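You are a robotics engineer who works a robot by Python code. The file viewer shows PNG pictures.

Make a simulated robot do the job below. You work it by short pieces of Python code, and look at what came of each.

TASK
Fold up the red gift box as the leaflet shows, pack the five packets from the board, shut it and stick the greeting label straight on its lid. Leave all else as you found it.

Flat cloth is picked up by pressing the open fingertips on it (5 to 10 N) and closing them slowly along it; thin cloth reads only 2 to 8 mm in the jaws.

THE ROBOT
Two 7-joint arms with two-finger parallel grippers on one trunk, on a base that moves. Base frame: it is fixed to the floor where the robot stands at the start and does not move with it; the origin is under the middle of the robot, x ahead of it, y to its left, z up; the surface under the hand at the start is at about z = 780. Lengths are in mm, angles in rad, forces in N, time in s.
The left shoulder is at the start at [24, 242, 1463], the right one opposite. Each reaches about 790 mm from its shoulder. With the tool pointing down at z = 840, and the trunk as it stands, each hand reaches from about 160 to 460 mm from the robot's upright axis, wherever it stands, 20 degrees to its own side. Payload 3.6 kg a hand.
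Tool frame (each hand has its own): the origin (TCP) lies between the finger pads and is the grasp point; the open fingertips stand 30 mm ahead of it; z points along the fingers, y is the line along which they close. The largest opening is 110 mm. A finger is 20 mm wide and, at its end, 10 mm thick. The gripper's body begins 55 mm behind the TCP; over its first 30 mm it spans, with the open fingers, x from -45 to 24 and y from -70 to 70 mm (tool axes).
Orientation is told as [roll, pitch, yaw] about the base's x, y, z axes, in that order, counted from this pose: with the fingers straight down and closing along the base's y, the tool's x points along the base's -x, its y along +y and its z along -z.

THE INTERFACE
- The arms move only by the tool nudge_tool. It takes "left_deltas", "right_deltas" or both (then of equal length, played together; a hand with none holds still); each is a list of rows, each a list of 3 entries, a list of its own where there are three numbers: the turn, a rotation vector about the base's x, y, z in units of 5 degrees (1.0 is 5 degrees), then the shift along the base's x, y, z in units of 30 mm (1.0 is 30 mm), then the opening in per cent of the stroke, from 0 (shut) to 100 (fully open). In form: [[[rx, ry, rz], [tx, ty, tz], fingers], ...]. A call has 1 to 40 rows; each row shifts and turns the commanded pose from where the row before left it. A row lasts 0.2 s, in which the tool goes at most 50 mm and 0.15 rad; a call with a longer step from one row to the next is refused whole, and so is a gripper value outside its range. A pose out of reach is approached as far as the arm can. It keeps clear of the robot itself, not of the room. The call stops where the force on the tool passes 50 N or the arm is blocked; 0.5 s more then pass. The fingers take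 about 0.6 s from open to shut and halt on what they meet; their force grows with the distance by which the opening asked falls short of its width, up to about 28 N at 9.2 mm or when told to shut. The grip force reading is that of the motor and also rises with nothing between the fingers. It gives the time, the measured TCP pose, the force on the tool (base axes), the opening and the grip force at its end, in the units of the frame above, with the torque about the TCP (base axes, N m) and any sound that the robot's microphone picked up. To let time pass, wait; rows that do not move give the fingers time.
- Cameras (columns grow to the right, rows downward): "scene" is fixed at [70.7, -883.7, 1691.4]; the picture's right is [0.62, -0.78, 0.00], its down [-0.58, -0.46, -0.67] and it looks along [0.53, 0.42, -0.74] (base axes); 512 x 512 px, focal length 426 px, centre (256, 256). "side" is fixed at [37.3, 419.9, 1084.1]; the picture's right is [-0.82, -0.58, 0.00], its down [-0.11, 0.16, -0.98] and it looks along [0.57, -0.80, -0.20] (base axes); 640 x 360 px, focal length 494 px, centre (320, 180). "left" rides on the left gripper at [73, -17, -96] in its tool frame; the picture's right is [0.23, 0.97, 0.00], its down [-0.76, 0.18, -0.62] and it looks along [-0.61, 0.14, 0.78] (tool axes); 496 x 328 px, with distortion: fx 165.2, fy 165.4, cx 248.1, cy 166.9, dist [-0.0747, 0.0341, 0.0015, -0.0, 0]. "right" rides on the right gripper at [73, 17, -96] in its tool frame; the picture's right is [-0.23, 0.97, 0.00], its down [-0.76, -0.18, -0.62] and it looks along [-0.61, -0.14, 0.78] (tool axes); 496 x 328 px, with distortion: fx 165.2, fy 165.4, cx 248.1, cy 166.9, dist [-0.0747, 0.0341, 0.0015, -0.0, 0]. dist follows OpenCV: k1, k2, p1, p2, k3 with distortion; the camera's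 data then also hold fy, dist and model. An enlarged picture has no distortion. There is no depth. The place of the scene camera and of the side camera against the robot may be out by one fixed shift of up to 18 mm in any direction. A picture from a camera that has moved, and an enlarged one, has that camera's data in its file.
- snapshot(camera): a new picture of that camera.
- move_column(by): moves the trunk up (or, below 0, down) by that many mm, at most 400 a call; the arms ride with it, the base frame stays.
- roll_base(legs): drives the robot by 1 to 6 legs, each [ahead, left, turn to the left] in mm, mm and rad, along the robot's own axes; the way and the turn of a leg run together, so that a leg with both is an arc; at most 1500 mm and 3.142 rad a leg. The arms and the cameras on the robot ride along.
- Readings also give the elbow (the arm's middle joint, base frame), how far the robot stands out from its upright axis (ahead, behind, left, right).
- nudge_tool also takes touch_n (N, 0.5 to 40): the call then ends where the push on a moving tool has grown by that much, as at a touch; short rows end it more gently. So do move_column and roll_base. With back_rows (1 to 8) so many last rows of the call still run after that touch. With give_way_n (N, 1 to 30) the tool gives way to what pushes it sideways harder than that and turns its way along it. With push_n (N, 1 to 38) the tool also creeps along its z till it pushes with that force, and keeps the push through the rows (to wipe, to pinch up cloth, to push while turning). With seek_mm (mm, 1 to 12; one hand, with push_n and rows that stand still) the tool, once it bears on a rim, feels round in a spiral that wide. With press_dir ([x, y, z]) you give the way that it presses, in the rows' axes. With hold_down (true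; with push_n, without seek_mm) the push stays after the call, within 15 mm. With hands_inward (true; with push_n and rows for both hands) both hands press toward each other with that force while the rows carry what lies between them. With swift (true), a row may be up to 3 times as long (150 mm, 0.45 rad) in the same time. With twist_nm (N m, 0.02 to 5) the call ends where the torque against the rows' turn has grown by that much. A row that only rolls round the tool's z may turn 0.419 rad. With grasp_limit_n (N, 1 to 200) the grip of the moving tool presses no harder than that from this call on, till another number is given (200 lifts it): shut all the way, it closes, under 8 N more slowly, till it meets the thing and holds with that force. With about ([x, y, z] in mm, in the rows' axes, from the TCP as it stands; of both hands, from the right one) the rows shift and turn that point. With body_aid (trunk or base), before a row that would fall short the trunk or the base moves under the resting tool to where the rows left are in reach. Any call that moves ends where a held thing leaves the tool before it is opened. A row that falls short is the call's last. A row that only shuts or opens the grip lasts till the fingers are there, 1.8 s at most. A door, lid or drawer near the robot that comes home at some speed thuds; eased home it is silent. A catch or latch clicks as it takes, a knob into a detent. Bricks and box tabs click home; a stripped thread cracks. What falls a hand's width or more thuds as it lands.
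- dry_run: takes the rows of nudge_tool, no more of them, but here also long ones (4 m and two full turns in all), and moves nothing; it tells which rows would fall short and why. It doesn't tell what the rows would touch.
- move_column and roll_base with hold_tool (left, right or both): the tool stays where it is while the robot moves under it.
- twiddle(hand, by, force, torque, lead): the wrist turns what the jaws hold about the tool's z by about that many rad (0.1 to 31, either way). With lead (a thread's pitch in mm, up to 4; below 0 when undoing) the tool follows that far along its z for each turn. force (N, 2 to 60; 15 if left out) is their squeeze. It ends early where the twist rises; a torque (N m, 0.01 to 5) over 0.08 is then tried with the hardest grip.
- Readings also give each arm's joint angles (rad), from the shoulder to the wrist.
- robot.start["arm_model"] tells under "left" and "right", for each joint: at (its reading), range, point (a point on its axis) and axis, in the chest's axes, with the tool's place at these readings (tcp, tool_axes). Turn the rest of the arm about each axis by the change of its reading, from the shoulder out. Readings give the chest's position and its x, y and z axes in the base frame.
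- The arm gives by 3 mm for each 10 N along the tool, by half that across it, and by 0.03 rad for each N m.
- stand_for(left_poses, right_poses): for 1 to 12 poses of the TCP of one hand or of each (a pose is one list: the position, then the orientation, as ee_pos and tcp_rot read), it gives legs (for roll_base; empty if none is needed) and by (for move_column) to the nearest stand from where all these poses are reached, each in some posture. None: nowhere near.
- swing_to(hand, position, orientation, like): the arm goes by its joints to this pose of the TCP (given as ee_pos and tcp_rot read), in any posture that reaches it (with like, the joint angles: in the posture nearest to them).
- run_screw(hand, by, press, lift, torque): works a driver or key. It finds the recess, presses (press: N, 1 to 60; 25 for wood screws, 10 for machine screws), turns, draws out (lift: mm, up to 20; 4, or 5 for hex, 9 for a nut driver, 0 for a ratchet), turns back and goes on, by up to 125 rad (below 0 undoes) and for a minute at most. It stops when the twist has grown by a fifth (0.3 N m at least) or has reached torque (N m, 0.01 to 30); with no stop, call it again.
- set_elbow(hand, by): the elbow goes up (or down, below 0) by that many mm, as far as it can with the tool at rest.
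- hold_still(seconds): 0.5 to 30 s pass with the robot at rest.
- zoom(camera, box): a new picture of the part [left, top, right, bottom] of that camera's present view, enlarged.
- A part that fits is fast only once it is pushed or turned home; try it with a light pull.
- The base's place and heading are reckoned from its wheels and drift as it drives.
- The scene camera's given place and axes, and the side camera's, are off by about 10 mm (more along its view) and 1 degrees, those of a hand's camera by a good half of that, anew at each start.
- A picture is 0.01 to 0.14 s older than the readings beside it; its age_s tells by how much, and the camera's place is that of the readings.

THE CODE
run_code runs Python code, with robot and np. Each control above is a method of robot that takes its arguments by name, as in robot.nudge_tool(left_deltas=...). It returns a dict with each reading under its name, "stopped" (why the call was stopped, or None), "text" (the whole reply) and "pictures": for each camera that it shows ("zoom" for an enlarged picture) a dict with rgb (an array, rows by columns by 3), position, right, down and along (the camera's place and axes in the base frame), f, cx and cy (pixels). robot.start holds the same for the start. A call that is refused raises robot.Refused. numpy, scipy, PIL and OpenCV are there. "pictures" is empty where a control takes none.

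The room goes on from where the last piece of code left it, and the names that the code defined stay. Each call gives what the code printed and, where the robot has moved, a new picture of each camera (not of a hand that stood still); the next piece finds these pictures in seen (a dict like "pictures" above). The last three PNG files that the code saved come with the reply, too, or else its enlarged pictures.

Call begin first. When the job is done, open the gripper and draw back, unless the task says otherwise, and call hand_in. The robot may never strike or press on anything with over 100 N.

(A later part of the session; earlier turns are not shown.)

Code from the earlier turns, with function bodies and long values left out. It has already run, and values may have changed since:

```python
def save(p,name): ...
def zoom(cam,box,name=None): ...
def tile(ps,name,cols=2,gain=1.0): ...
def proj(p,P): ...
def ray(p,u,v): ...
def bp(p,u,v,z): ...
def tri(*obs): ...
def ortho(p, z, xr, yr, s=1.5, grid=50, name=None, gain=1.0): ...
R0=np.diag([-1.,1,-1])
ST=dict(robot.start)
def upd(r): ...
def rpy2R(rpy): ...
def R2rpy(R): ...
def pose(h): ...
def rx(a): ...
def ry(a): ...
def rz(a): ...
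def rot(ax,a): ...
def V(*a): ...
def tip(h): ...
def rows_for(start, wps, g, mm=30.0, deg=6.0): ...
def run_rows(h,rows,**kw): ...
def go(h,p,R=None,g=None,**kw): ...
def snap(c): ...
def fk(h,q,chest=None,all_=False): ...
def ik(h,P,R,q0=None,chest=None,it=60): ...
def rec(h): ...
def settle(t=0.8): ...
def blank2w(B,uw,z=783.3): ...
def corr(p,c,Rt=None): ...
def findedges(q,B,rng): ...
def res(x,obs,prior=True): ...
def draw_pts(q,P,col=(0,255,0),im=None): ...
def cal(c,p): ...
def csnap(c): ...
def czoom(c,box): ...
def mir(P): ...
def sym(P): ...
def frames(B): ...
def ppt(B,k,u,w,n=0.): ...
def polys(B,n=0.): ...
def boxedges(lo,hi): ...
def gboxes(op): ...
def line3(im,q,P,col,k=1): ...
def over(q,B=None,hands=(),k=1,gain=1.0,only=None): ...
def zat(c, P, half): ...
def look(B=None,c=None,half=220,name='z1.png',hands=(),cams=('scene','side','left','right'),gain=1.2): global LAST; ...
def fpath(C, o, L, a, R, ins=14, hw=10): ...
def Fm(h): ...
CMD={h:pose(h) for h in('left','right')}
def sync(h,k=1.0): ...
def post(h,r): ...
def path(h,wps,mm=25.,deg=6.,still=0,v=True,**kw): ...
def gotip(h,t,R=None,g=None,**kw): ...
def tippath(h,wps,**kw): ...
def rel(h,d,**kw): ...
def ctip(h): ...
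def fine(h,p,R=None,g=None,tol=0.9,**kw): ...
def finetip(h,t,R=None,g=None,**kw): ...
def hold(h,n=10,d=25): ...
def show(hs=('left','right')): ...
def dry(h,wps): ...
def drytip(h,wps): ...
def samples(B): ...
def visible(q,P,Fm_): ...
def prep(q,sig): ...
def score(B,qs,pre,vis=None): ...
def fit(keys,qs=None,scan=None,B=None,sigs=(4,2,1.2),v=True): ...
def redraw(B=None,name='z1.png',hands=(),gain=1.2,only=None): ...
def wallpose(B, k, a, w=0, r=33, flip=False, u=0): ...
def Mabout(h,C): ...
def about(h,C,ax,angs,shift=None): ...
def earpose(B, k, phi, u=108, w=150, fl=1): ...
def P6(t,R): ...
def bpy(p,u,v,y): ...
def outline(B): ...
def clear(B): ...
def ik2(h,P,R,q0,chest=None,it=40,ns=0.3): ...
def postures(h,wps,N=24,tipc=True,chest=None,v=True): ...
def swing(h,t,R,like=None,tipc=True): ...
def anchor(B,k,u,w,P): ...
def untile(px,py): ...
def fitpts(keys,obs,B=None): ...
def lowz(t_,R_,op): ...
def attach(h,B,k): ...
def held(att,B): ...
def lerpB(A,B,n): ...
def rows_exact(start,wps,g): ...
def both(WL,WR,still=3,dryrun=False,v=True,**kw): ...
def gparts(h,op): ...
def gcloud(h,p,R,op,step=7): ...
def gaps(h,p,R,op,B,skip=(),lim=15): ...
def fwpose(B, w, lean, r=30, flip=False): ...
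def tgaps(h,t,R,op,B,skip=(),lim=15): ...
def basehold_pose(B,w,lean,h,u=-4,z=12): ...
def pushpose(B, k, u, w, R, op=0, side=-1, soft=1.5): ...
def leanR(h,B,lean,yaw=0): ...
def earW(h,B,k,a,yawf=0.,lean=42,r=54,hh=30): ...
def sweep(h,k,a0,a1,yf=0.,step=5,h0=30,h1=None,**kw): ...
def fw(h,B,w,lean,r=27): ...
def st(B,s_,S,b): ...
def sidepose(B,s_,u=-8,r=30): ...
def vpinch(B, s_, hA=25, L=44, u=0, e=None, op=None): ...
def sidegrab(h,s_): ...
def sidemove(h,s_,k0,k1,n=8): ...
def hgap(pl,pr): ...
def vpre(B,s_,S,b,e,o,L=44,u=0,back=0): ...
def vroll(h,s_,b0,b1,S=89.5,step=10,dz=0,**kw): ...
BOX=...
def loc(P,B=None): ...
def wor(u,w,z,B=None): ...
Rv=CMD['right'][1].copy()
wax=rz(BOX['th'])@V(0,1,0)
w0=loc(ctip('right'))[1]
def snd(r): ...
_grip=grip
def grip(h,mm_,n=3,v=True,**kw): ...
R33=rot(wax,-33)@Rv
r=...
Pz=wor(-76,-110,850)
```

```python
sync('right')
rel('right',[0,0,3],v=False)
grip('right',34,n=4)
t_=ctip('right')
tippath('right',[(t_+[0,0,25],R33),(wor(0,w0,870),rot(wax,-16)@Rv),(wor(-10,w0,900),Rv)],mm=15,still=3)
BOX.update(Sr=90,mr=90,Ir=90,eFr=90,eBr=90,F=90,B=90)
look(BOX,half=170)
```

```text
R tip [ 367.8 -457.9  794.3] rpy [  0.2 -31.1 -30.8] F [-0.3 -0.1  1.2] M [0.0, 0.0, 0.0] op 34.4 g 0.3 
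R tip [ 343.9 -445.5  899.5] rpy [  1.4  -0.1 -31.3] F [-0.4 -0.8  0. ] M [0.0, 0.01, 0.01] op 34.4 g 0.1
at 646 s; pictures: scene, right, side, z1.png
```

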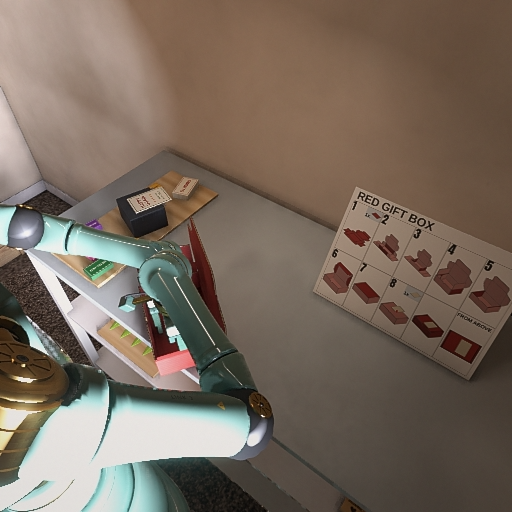

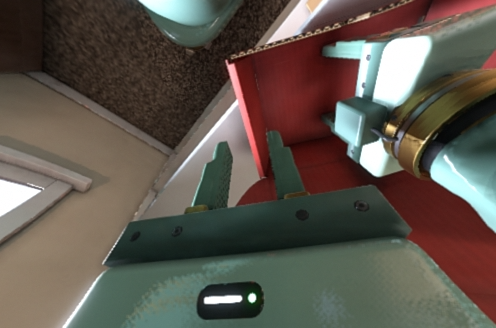

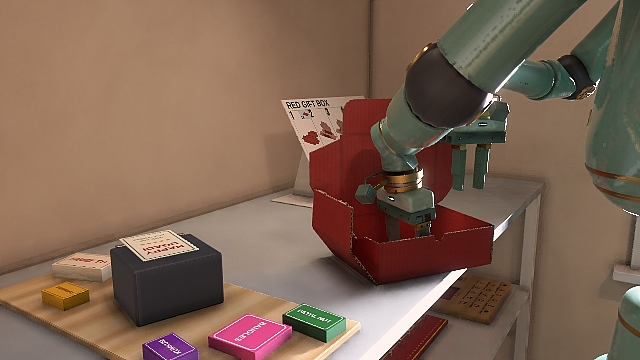

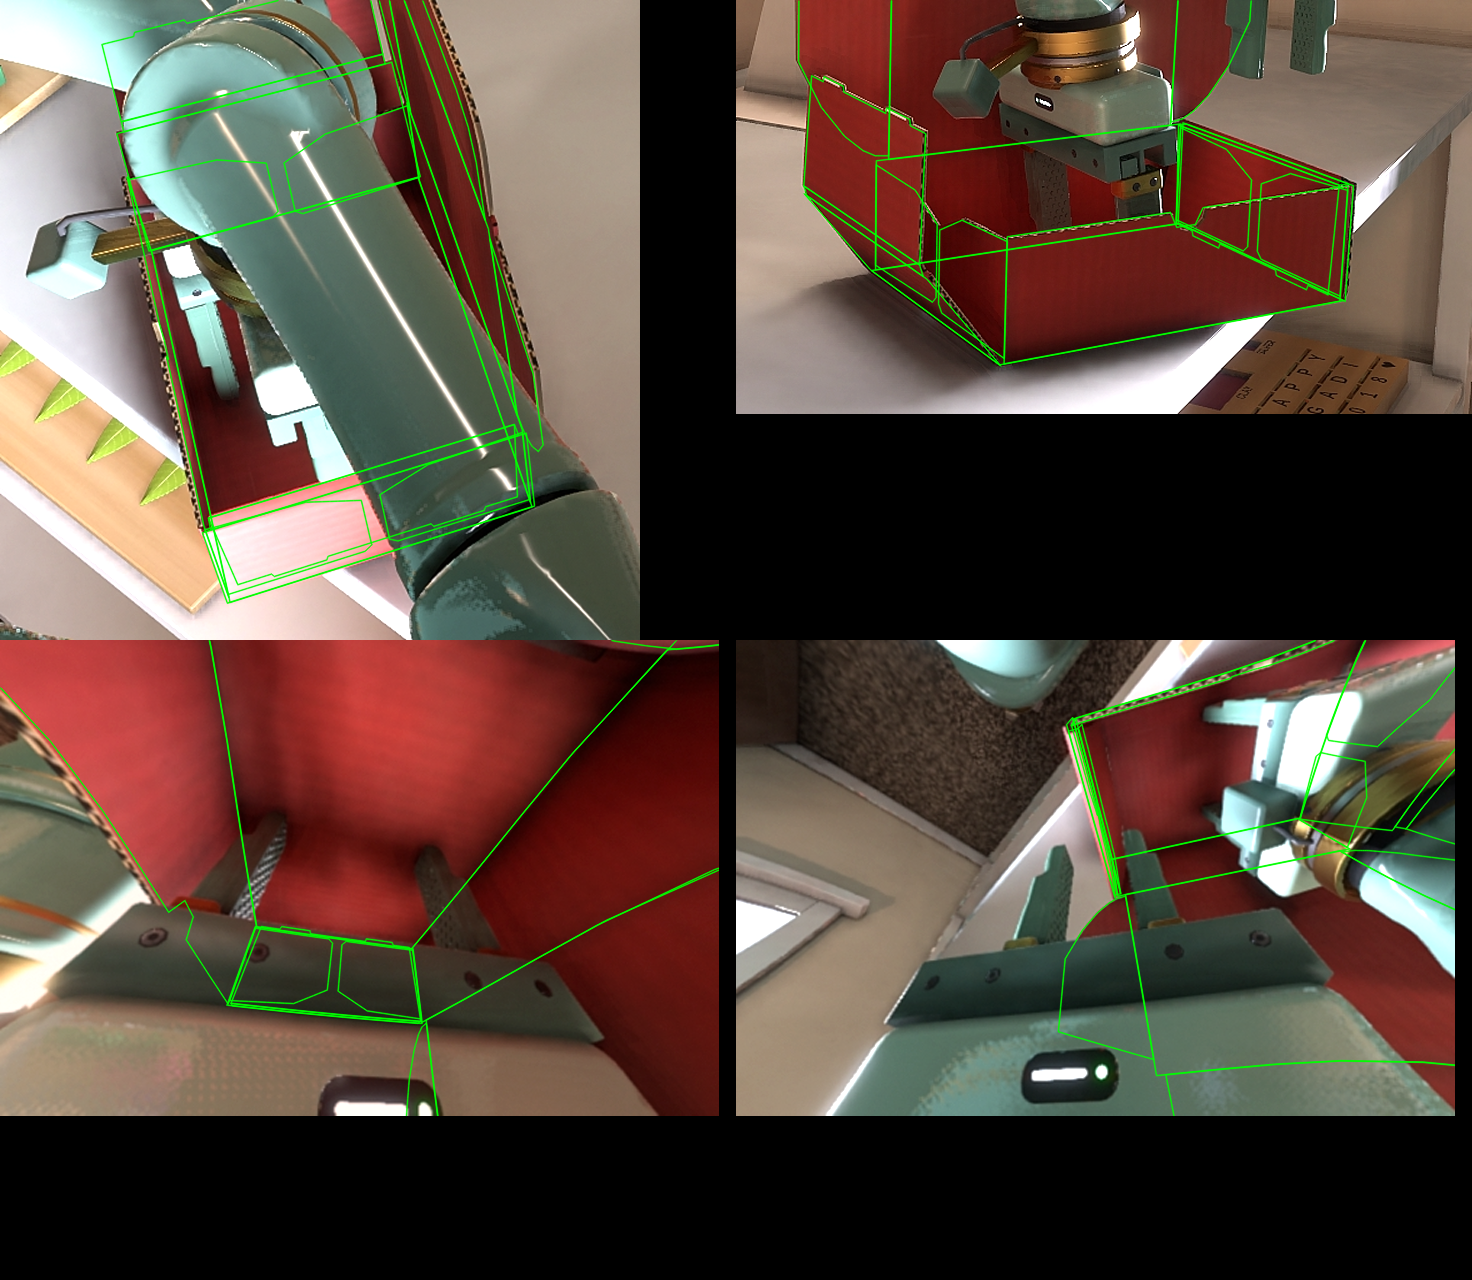

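```python
BOX=fit('x y th lid',sigs=(2,1.2))
def rwpose(B,s_='r',u=-8,z=805,tilt=0):
    sg=1 if s_=='l' else -1;Rb=rz(B['th'])
    return wor(u,sg*110.7,z,B),Rb@ry(-tilt)@R0
t_,R_=rwpose(BOX);print(t_,rz(BOX['th']).T@R_)
Bn={**BOX,'x':435,'y':-372,'th':28}
print([clear(b_) for b_ in lerpB(BOX,Bn,5)])
print(drytip('right',[(t_,R_)]+[rwpose(b_) for b_ in lerpB(BOX,Bn,5)]))
Wl=[vpre(Bn,'l',50,42,20,90,back=35)[:2]]+[vpre(Bn,'l',S,42,21,90)[:2] for S in (47,70,88)]+[vpinch(st(Bn,'l',89.5,b),'l')[:2] for b in (62,90,120,150,180)]+[rwpose(Bn,'l',20,795,33)]
for w in Wl: print(w[0],np.degrees(R2rpy(w[1])))
print(rz(Bn['th']).T@Wl[-2][1])
sols=postures('left',Wl)
print(drytip('left',[(tip('left')+[0,0,150],CMD['left'][1]),(Wl[0][0]+[-20,40,100],Wl[0][1])]+Wl))
```

```text
{'x': 408.1, 'y': -356.3, 'th': -31.3, 'lid': 0.5} 638
[ 343.7 -446.7  805. ] [[-1.  0.  0.]
 [-0.  1.  0.]
 [ 0.  0. -1.]]
[(267, 106, 312), (238, 116, 338), (201, 120, 345), (170, 114, 332), (150, 115, 305)]
every row is in reach
[ 335.9 -185.6  842.7] [-70.   0.  28.]
[ 349.5 -211.1  840.4] [-69.   0.  28.]
[ 369.9 -249.5  852.7] [-69.   0.  28.]
[ 386.5 -280.7  849.9] [-69.   0.  28.]
[ 390.6 -288.5  842.9] [-59.6  -0.   28. ]
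[ 392.3 -291.7  832.2] [-45.6  -0.   28. ]
[ 391.4 -290.   820.3] [-30.7   0.   28. ]
[ 388.  -283.5  811.1] [-15.9   0.   28. ]
[ 382.9 -274.1  806.8] [-1.8  0.  28. ]
[ 400.7 -264.9  795. ] [ -0. -33.  28.]
[[-1.  0. -0.]
 [-0.  1. -0.]
 [ 0. -0. -1.]]
0.63 [0.53, 1.01, -1.59, 1.6, 0.4, 0.59, 1.54] -> [0.53, 0.28, -1.35, 1.55, 0.55, -1.85, 2.36] err 0.001 elbow [ 127.5  130.7 1149.3] 1047
0.58 [0.18, 0.97, -1.09, 1.6, -0.16, 0.53, 2.0] -> [0.58, 0.29, -1.41, 1.55, 0.6, -1.85, 2.42] err 0.001 elbow [  79.5  124.  1123.6] 1054
0.5 [-0.28, 0.33, 0.02, 1.6, 2.01, -1.21, 0.18] -> [0.22, 0.13, -0.91, 1.55, 0.19, -1.75, 1.97] err 0.002 elbow [ -27.9  -16.5 1029.9] 1011
0.03 [0.72, 1.0, -1.87, 1.6, -2.17, -0.67, -1.44] -> [1.32, -0.01, -2.47, 1.55, -2.83, 1.42, -0.91] err 0.0 elbow [ 154.2  128.2 1161.8] 1080
every row is in reach
at 646 s; pictures: scene, side
```

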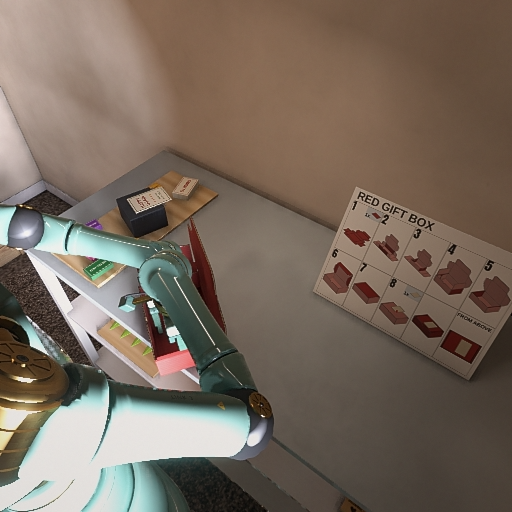

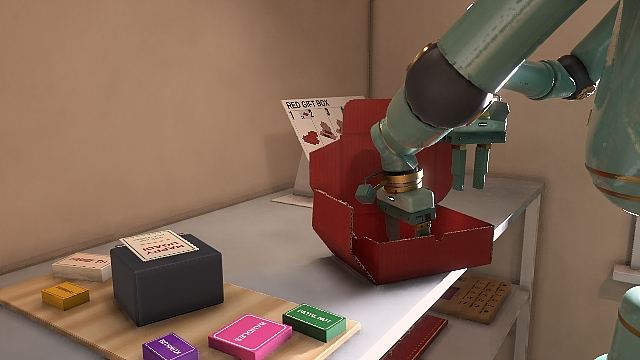

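```python
t_,R_=rwpose(BOX)
gotip('right',t_+[0,0,75],R_,v=False);finetip('right',t_,R_,mm=12)
for g in (22,14): grip('right',g,n=2,v=False)
grip('right',0,n=4)
sync('left');rel('left',[0,0,30],mm=10,v=False);rel('left',[0,0,130],v=False)
gotip('left',V(290,-90,990),rz(-60)@R0,v=True)
AR=attach('right',BOX,'base')
Bn={**BOX,'x':435,'y':-372,'th':28}
rel('right',[0,0,1],v=False);AR=attach('right',BOX,'base')
path('right',[held(AR,b_) for b_ in lerpB(BOX,Bn,28)],still=3);BOX=dict(Bn)
rel('right',[0,0,-2],still=3)
p0=vpre(BOX,'l',50,42,20,90,back=35)
gotip('left',p0[0]+[-30,50,90],p0[1],p0[2],still=2)
look(BOX,half=190);BOX=fit('x y th lid Sl Il');redraw(BOX)
```

```text
R tip [ 345.8 -446.9  803.7] rpy [ -0.2  -0.1 -31.1] F [ 1.4  0.6 -0.8] M [0.0, -0.09, 0.1] op 8.4 g 27.7 
note: off by [ 0.7  3.3 -7.4]
L tip [290.4 -89.4 985.7] rpy [  0.1   0.  -60.2] F [-0.4 -0.7  0.2] M [0.03, 0.02, 0.02] op 79.4 g 0.2 
R tip [ 480.9 -473.2  805.8] rpy [-0.1  0.1 28. ] F [ 0.5  0.2 -0.3] M [-0.1, -0.01, -0.03] op 8.3 g 27.6 
R tip [ 481.8 -474.   805.2] rpy [ 0.  -0.1 28. ] F [0.2 0.8 0.9] M [0.06, -0.15, 0.01] op 8.3 g 28.1 
L tip [ 304.3 -133.9  928.8] rpy [-69.8  -0.1  28. ] F [ 0.4 -0.4 -0.3] M [0.0, 0.02, -0.01] op 90.3 g 0.1 
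{'x': 438.5, 'y': -372.2, 'th': 27.7, 'lid': 1.1, 'Sl': 52.1, 'Il': 20.6} 836
at 669 s; pictures: scene, right, left, side, z1.png
```

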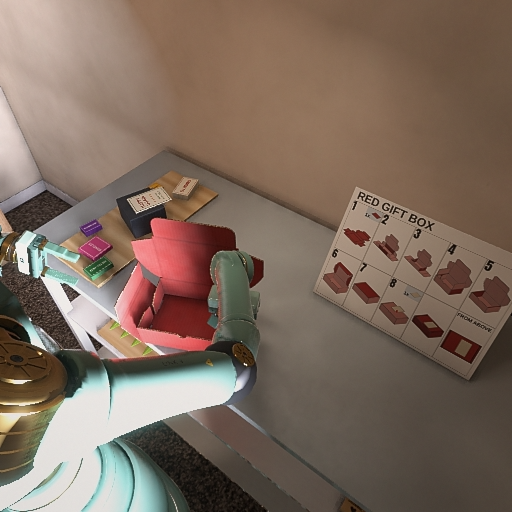

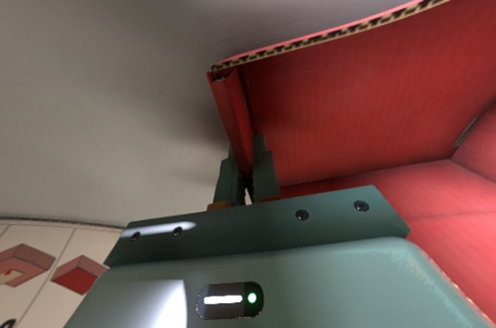

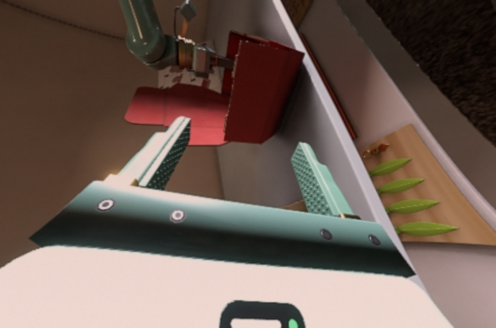

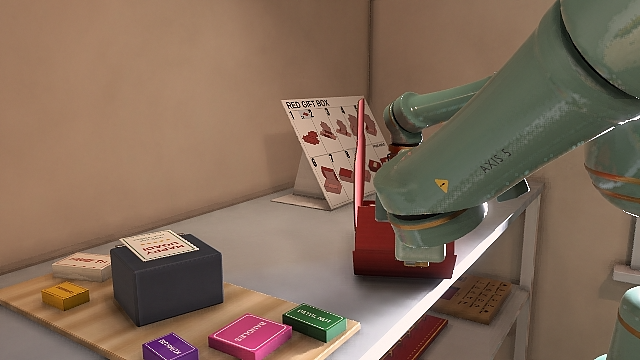

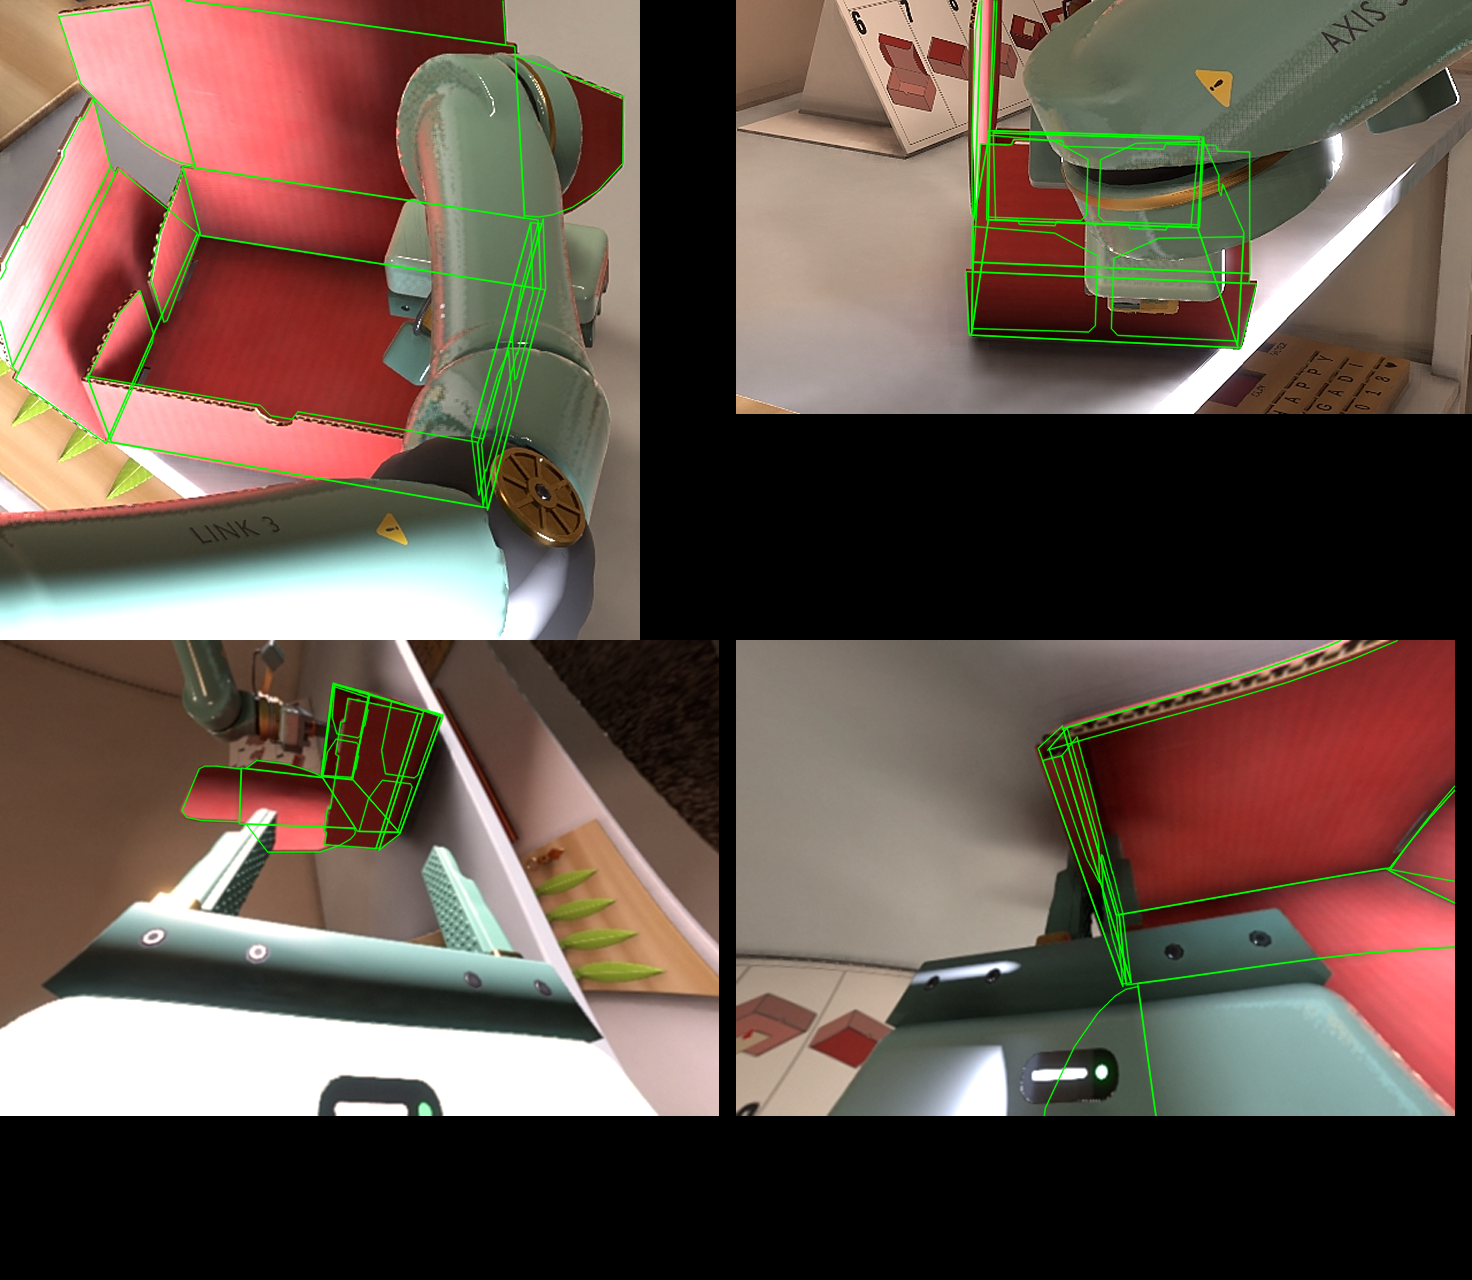

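```python
p0=vpre(BOX,'l',50,42,20,90,back=35);print(p0[0],tgaps('left',*p0[:2],90,BOX,lim=30))
gotip('left',p0[0],p0[1],p0[2],still=3)
look(BOX,half=170,c=wor(0,100,850));BOX=fit('x y th Sl Il eFl eBl',sigs=(3,2,1.2));redraw(BOX)
print(loc(tip('right')))
```

```text
[ 340.4 -185.3  842.7] [(11, 'f1', 'table'), (18, 'g1', 'table')]
L tip [ 340.4 -186.6  838.2] rpy [-70.1   0.   27.9] F [0.  0.5 0.7] M [0.02, 0.0, -0.03] op 90.3 g 0.1 
{'x': 437.9, 'y': -373.0, 'th': 27.6, 'Sl': 52.0, 'Il': 20.6, 'eFl': 89.8, 'eBl': 91.7} 611
[  -7.8 -109.8  805.2]
at 671 s; pictures: scene, left, side, z1.png
```

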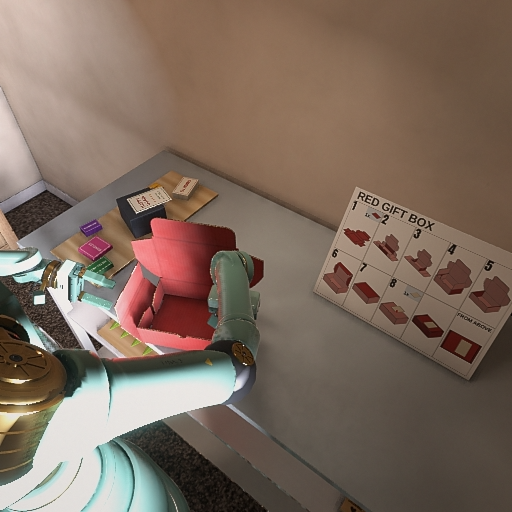

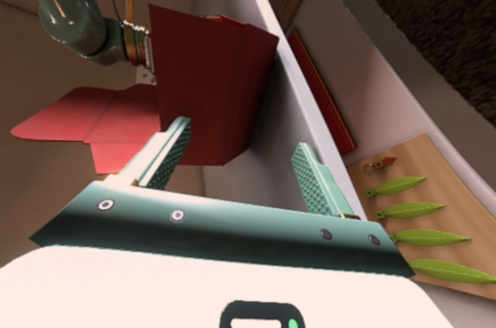

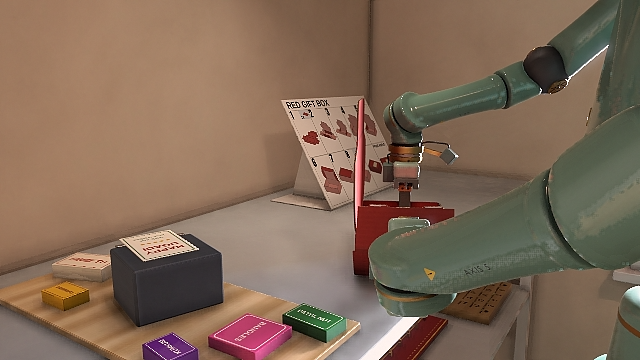

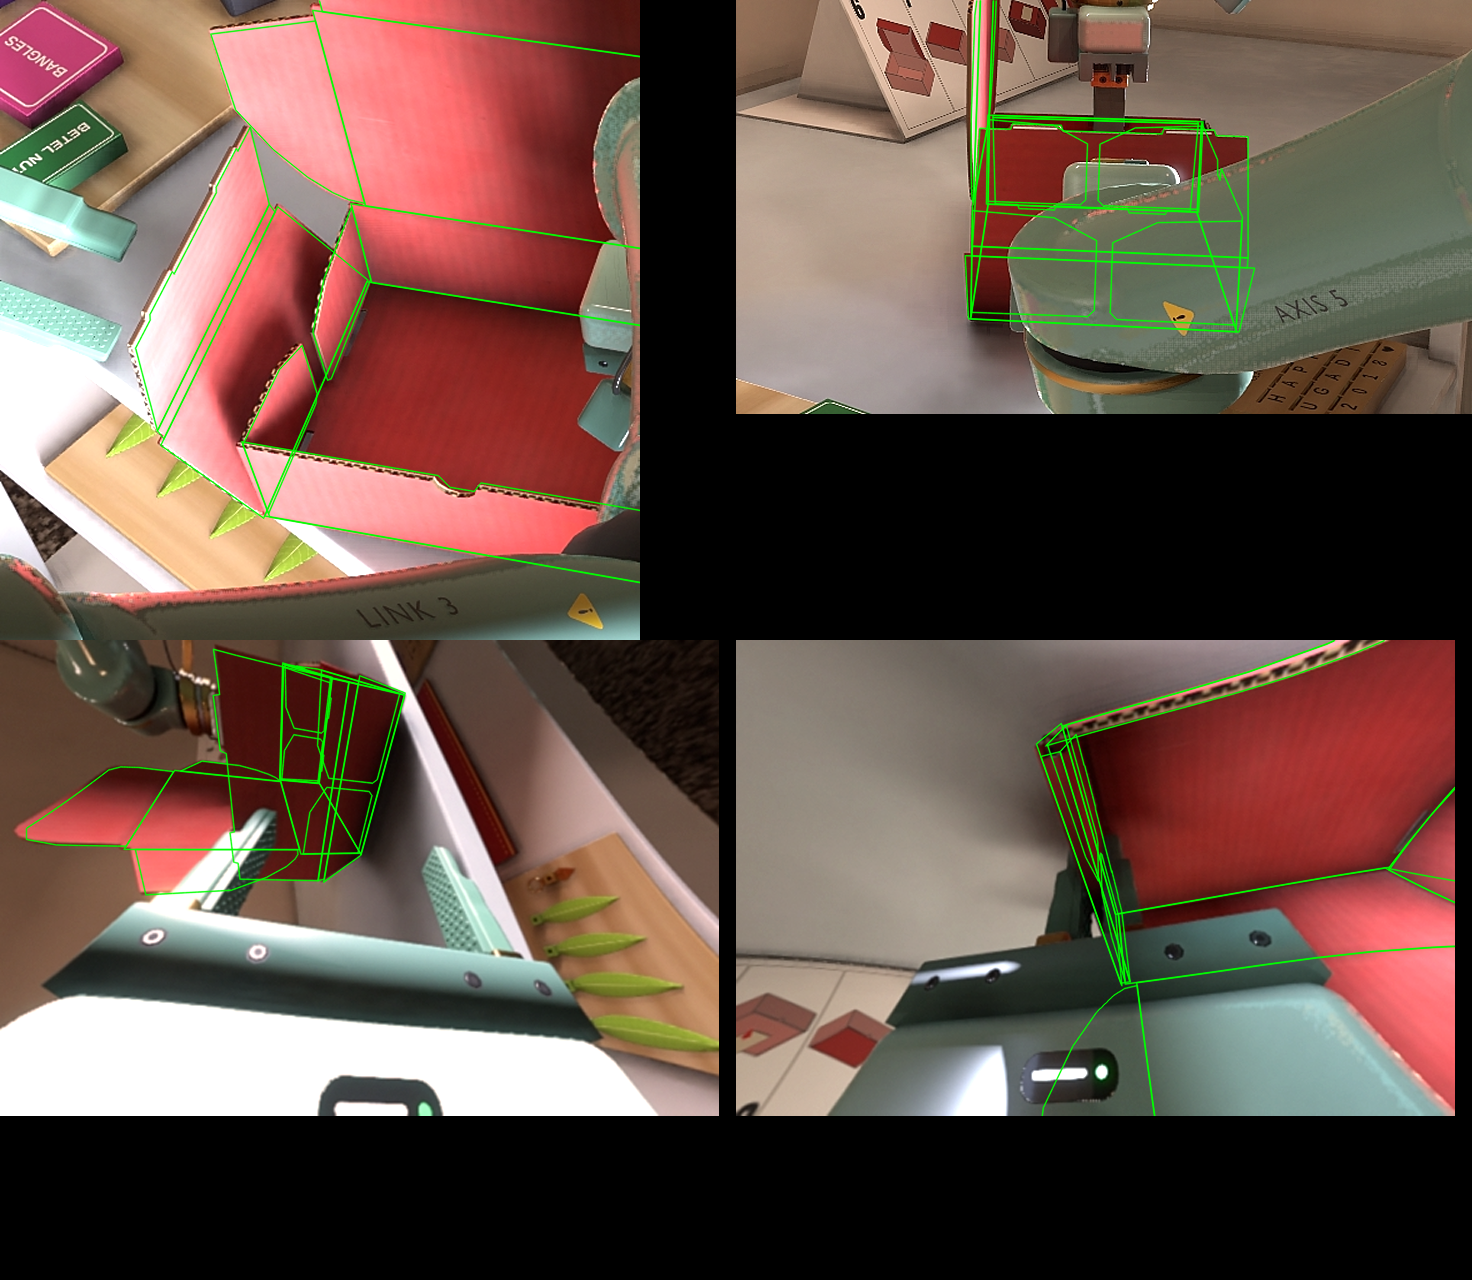

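```python
sync('left');p0=vpre(BOX,'l',50,42,20,90,back=35);finetip('left',p0[0],p0[1]);show('left')
W=[vpre(BOX,'l',49,42,20,90,back=8)]+[vpre(BOX,'l',S,42,21,90) for S in np.linspace(49,88,11)]
tippath('left',W,mm=8,still=3)
for b0,b1 in((42,62),(62,82)):
    if vroll('left','l',b0,b1)>10: break
look(BOX,half=150,c=wor(0,100,850),hands=['left'])
```

```text
L tip [ 339.  -186.9  843.7] rpy [-69.8   0.2  27.6] F [-0.2  0.3 -0.6] M [-0.03, 0.0, 0.06] op 90.3 g 0.1 
L tip [ 389.4 -281.8  851.1] rpy [-68.9  -0.2  27.7] F [ 0.1  1.3 -0.3] M [0.05, 0.0, 0.0] op 90.6 g 0.3 
62 op 83.8 asked 83.9 g 0.4 [0.  0.7 1.2] [-0.04, -0.04, 0.01] other [ 1.6 -0.1  1. ] None
82 op 76.1 asked 75.3 g 1.0 [-0.5 -0.2  1.4] [-0.02, -0.05, -0.02] other [ 1.1 -0.7  2.1] None
at 682 s; pictures: scene, left, side, z1.png
```

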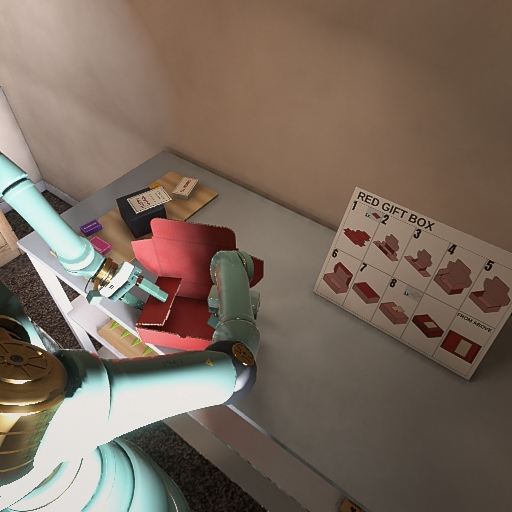

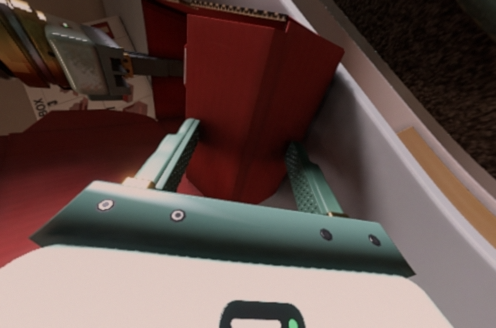

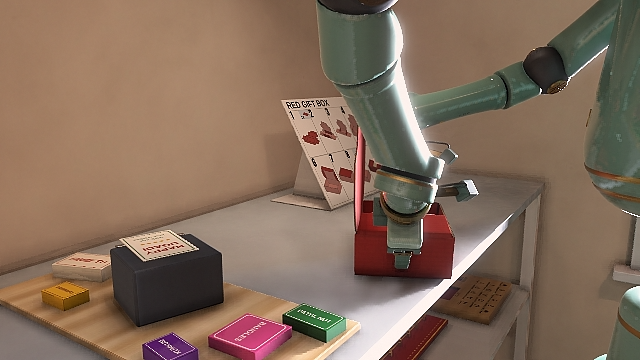

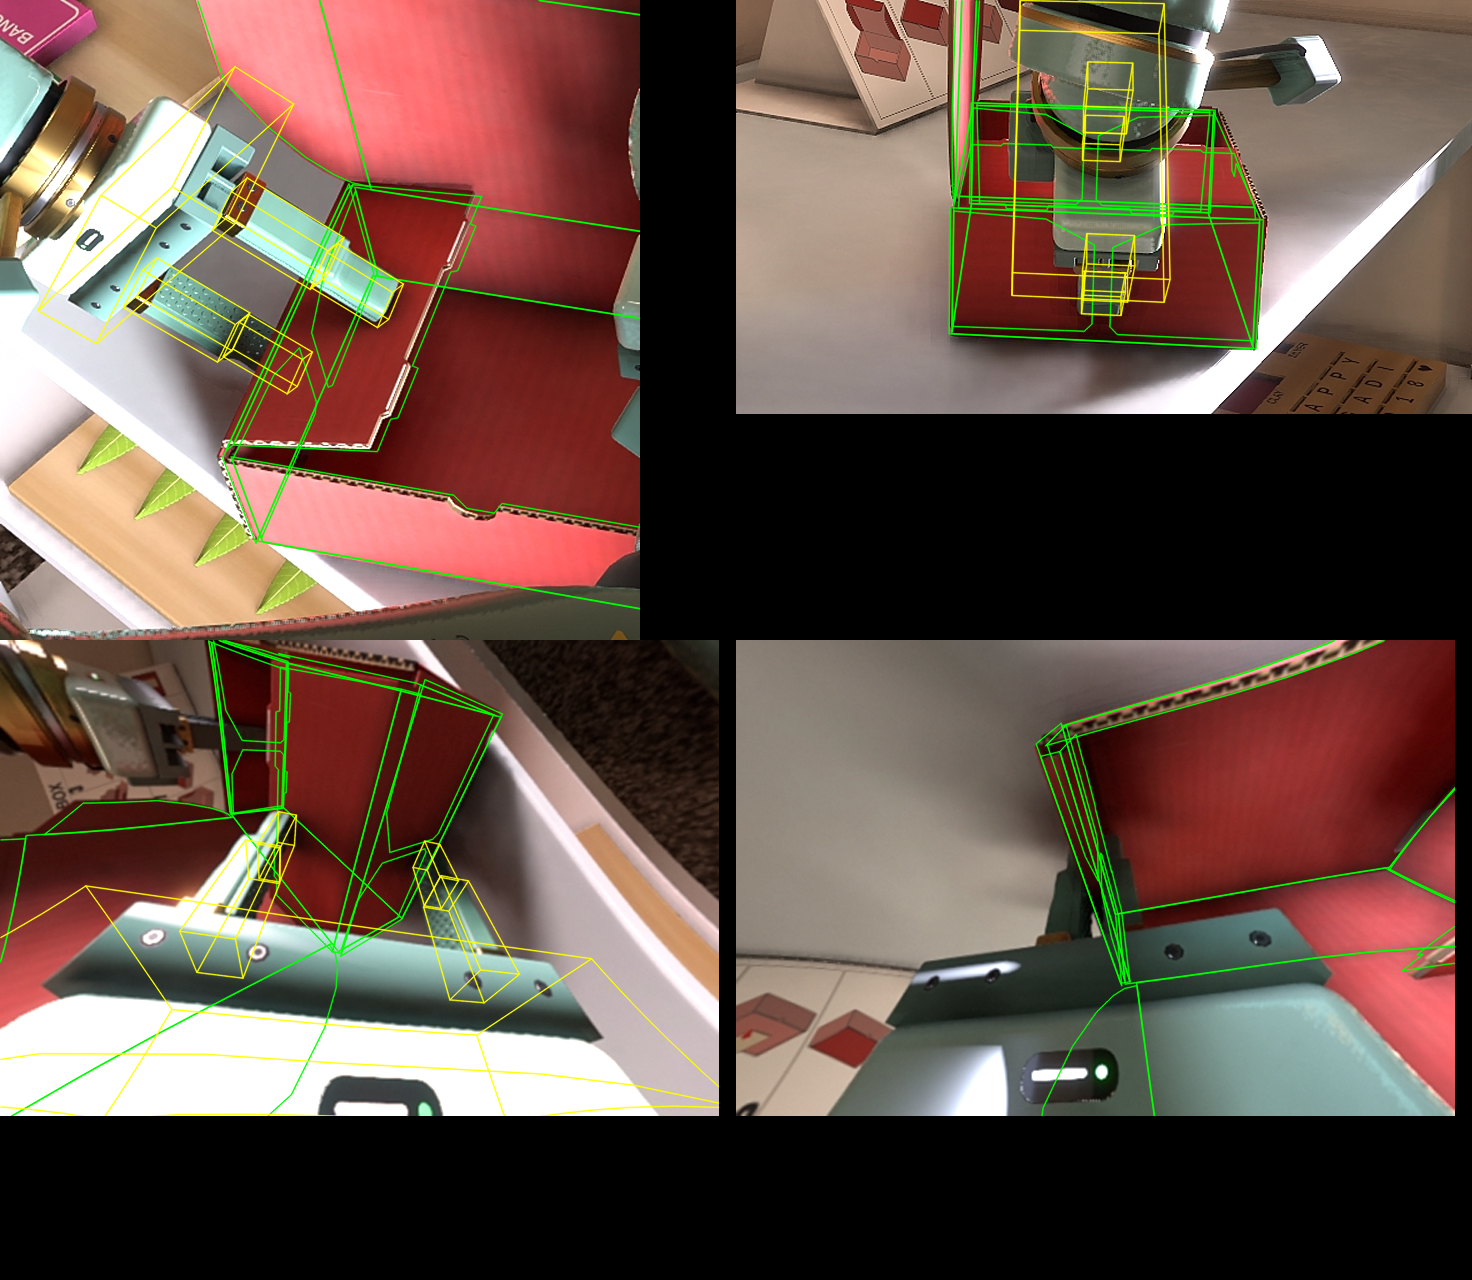

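```python
ok=True
for b0,b1 in((82,92),(92,102),(102,115),(115,135),(135,155),(155,165),(165,172)):
    if vroll('left','l',b0,b1,step=7)>8: ok=False;break
look(BOX,half=150,c=wor(0,100,840))
```

```text
92 op 70.5 asked 70.2 g 0.8 [-0.1 -0.5  2.4] [-0.09, -0.04, 0.02] other [ 0.5 -0.5  1.3] None
102 op 64.6 asked 64.6 g 1.5 [ 0.2 -0.7  1.8] [-0.08, -0.04, 0.04] other [1.  0.  2.4] None
115 op 57.2 asked 56.7 g 0.6 [ 0.7 -0.4  2.4] [-0.09, -0.05, 0.03] other [-0.6 -0.8  2.4] None
SHORT ['left hand out of reach, approached as far as the arm can: row 1 (row 1: joint 3, 5 at its end (1 is at the shoulder); short by 1.0 mm and 0.07 rad)']
135 op 52.6 asked 43.3 g 1.2 [-1.2  0.6  1.1] [0.02, 0.03, -0.02] other [ 0.8 -1.5  0.6] None
SHORT ['left hand out of reach, approached as far as the arm can: row 1 (row 1: joint 3, 5 at its end (1 is at the shoulder); short by 2.0 mm and 0.122 rad)']
155 op 39.1 asked 28.8 g 2.5 [-0.2  0.8  0.4] [0.02, 0.0, 0.0] other [-0.3 -0.6  0.5] stopped in row 2 (left hand): the held thing left the tool; the commanded pose is now the measured one
SHORT ['left hand out of reach, approached as far as the arm can: row 1 (row 1: joint 3, 5 at its end (1 is at the shoulder); short by 1.0 mm and 0.105 rad)']
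165 op 27.6 asked 21.3 g 19.9 [-2.7  3.8  0.5] [0.52, 0.25, 0.06] other [ 2.1 -4.1  1.8] None
SHORT ['left hand out of reach, approached as far as the arm can: row 1 (row 1: joint 3, 5 at its end (1 is at the shoulder); short by 2.0 mm and 0.122 rad)']
172 op 26.7 asked 16.0 g 26.1 [-3.3  2.9  1.7] [0.66, 0.45, 0.08] other [ 1.1 -4.8  2.5] None
at 689 s; pictures: scene, right, left, side, z1.png
```

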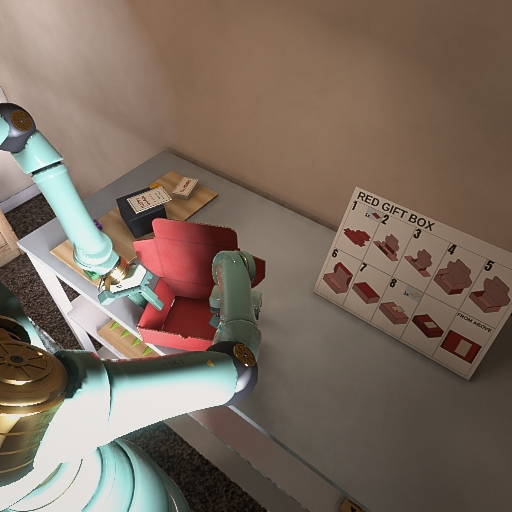

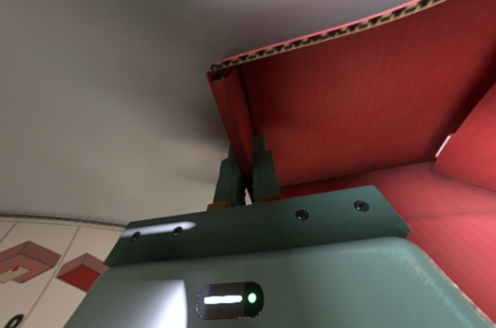

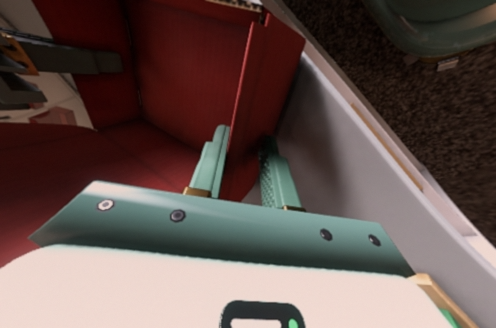

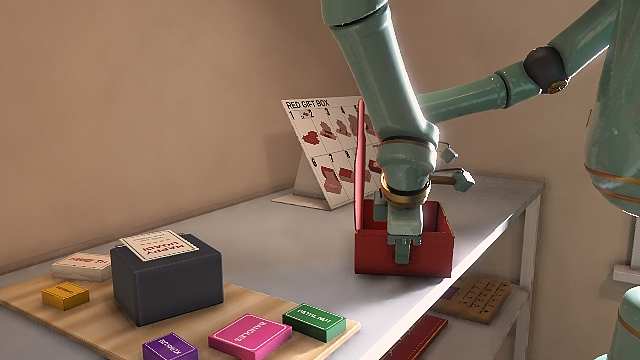

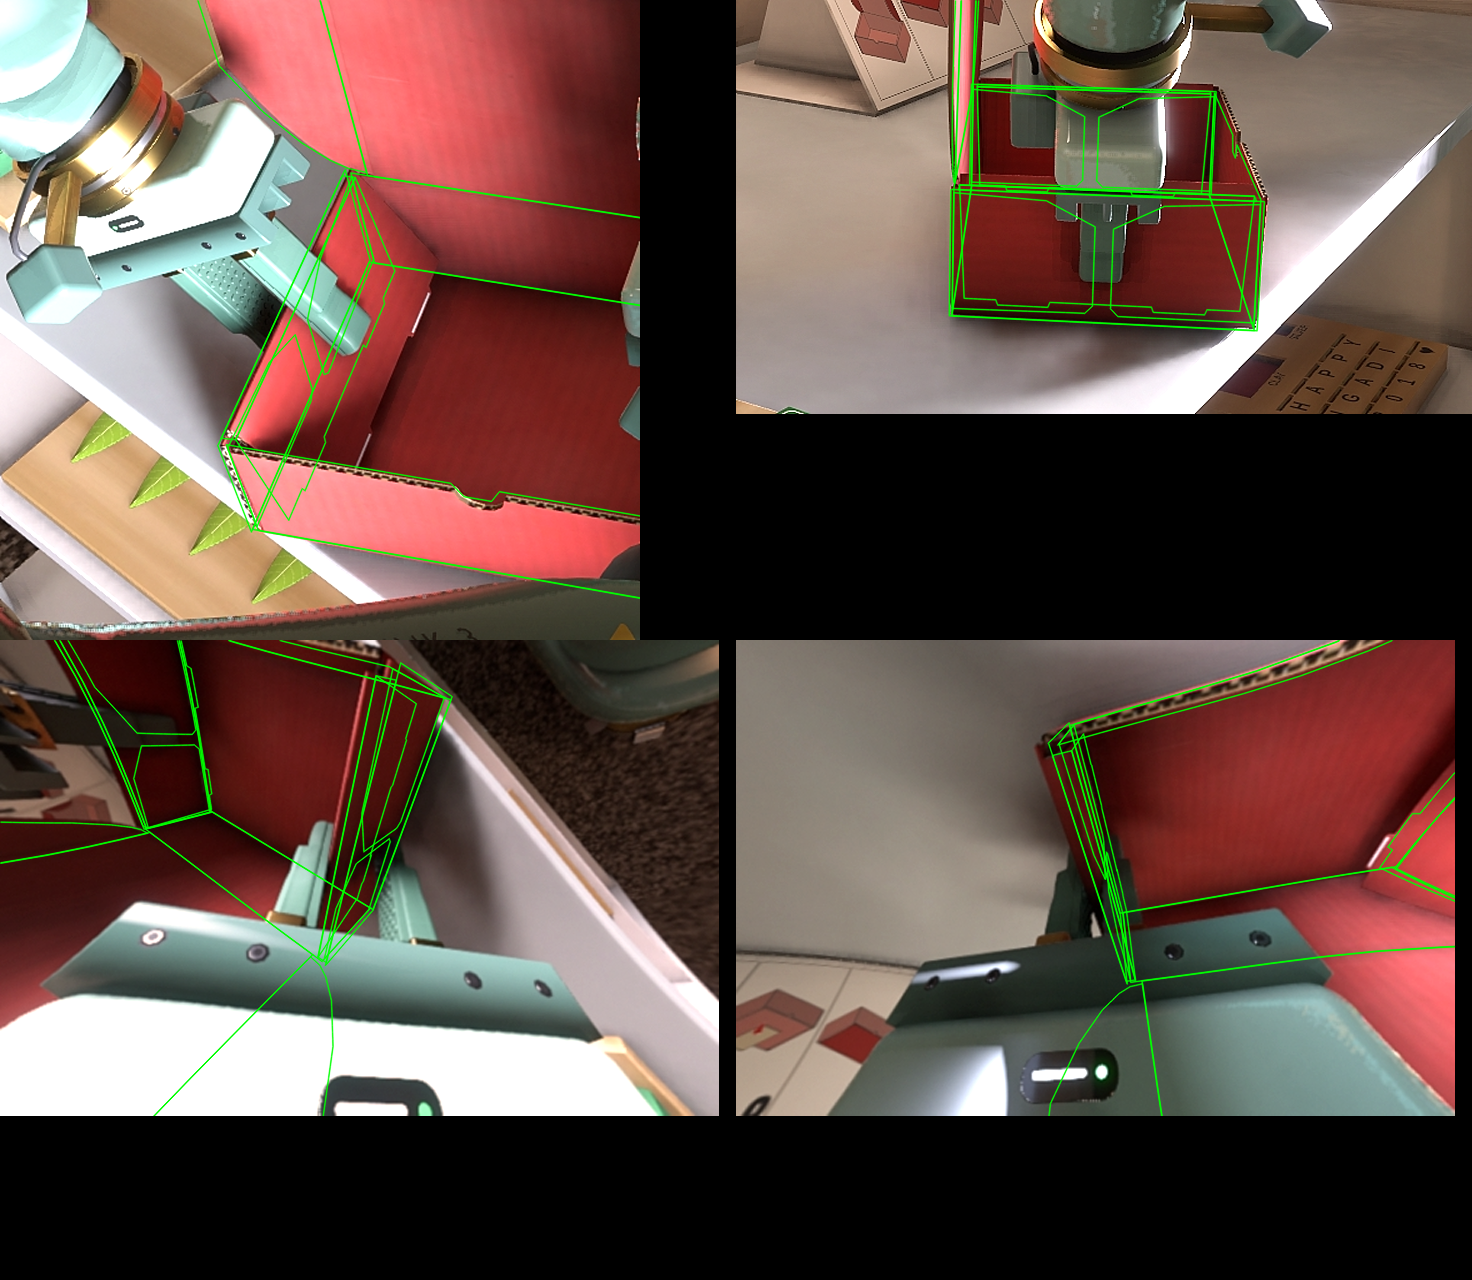

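```python
sync('left');grip('left',50,n=4)
print(ST['left_joint angles'],ST['left_elbow'])
Wl=[(tip('left'),pose('left')[1])]+[vpinch(st(BOX,'l',89.5,b),'l')[:2] for b in (150,180)]+[rwpose(BOX,'l',20,795,33)]
sols=postures('left',Wl)
look(BOX,half=150,c=wor(0,100,840));BOX=fit('Sl Il',scan={'Il':(20,100)},B={**BOX,'ml':60});redraw(BOX)
```

```text
L tip [ 393.7 -288.5  820. ] rpy [-33.2   0.   27.7] F [-0.3  0.4  1. ] M [-0.02, -0.03, 0.02] op 50.1 g 0.3 
[1.485, 0.339, -2.573, 1.724, 2.857, 0.403, 0.126] [337.2, -30.2, 1248.8]
0.61 [0.74, 0.67, -1.47, 1.72, 0.94, -0.78, 1.87] -> [0.57, 0.28, -1.38, 1.54, 0.58, -1.84, 2.38] err 0.001 elbow [ 209.6   53.1 1114.8] 1051
0.51 [0.07, 0.19, -0.4, 1.72, 0.96, -1.42, 1.26] -> [0.23, 0.13, -0.91, 1.54, 0.19, -1.75, 1.96] err 0.0 elbow [  71.5  -68.2 1009.1] 1009
0.04 [0.73, 0.67, -1.46, 1.72, -2.6, 0.78, -1.69] -> [1.32, -0.01, -2.46, 1.54, -2.82, 1.42, -0.92] err 0.0 elbow [ 208.4   52.9 1113.7] 1114
{'Sl': 89.4, 'Il': 47.4} 587
at 690 s; pictures: scene, left, side, z1.png
```

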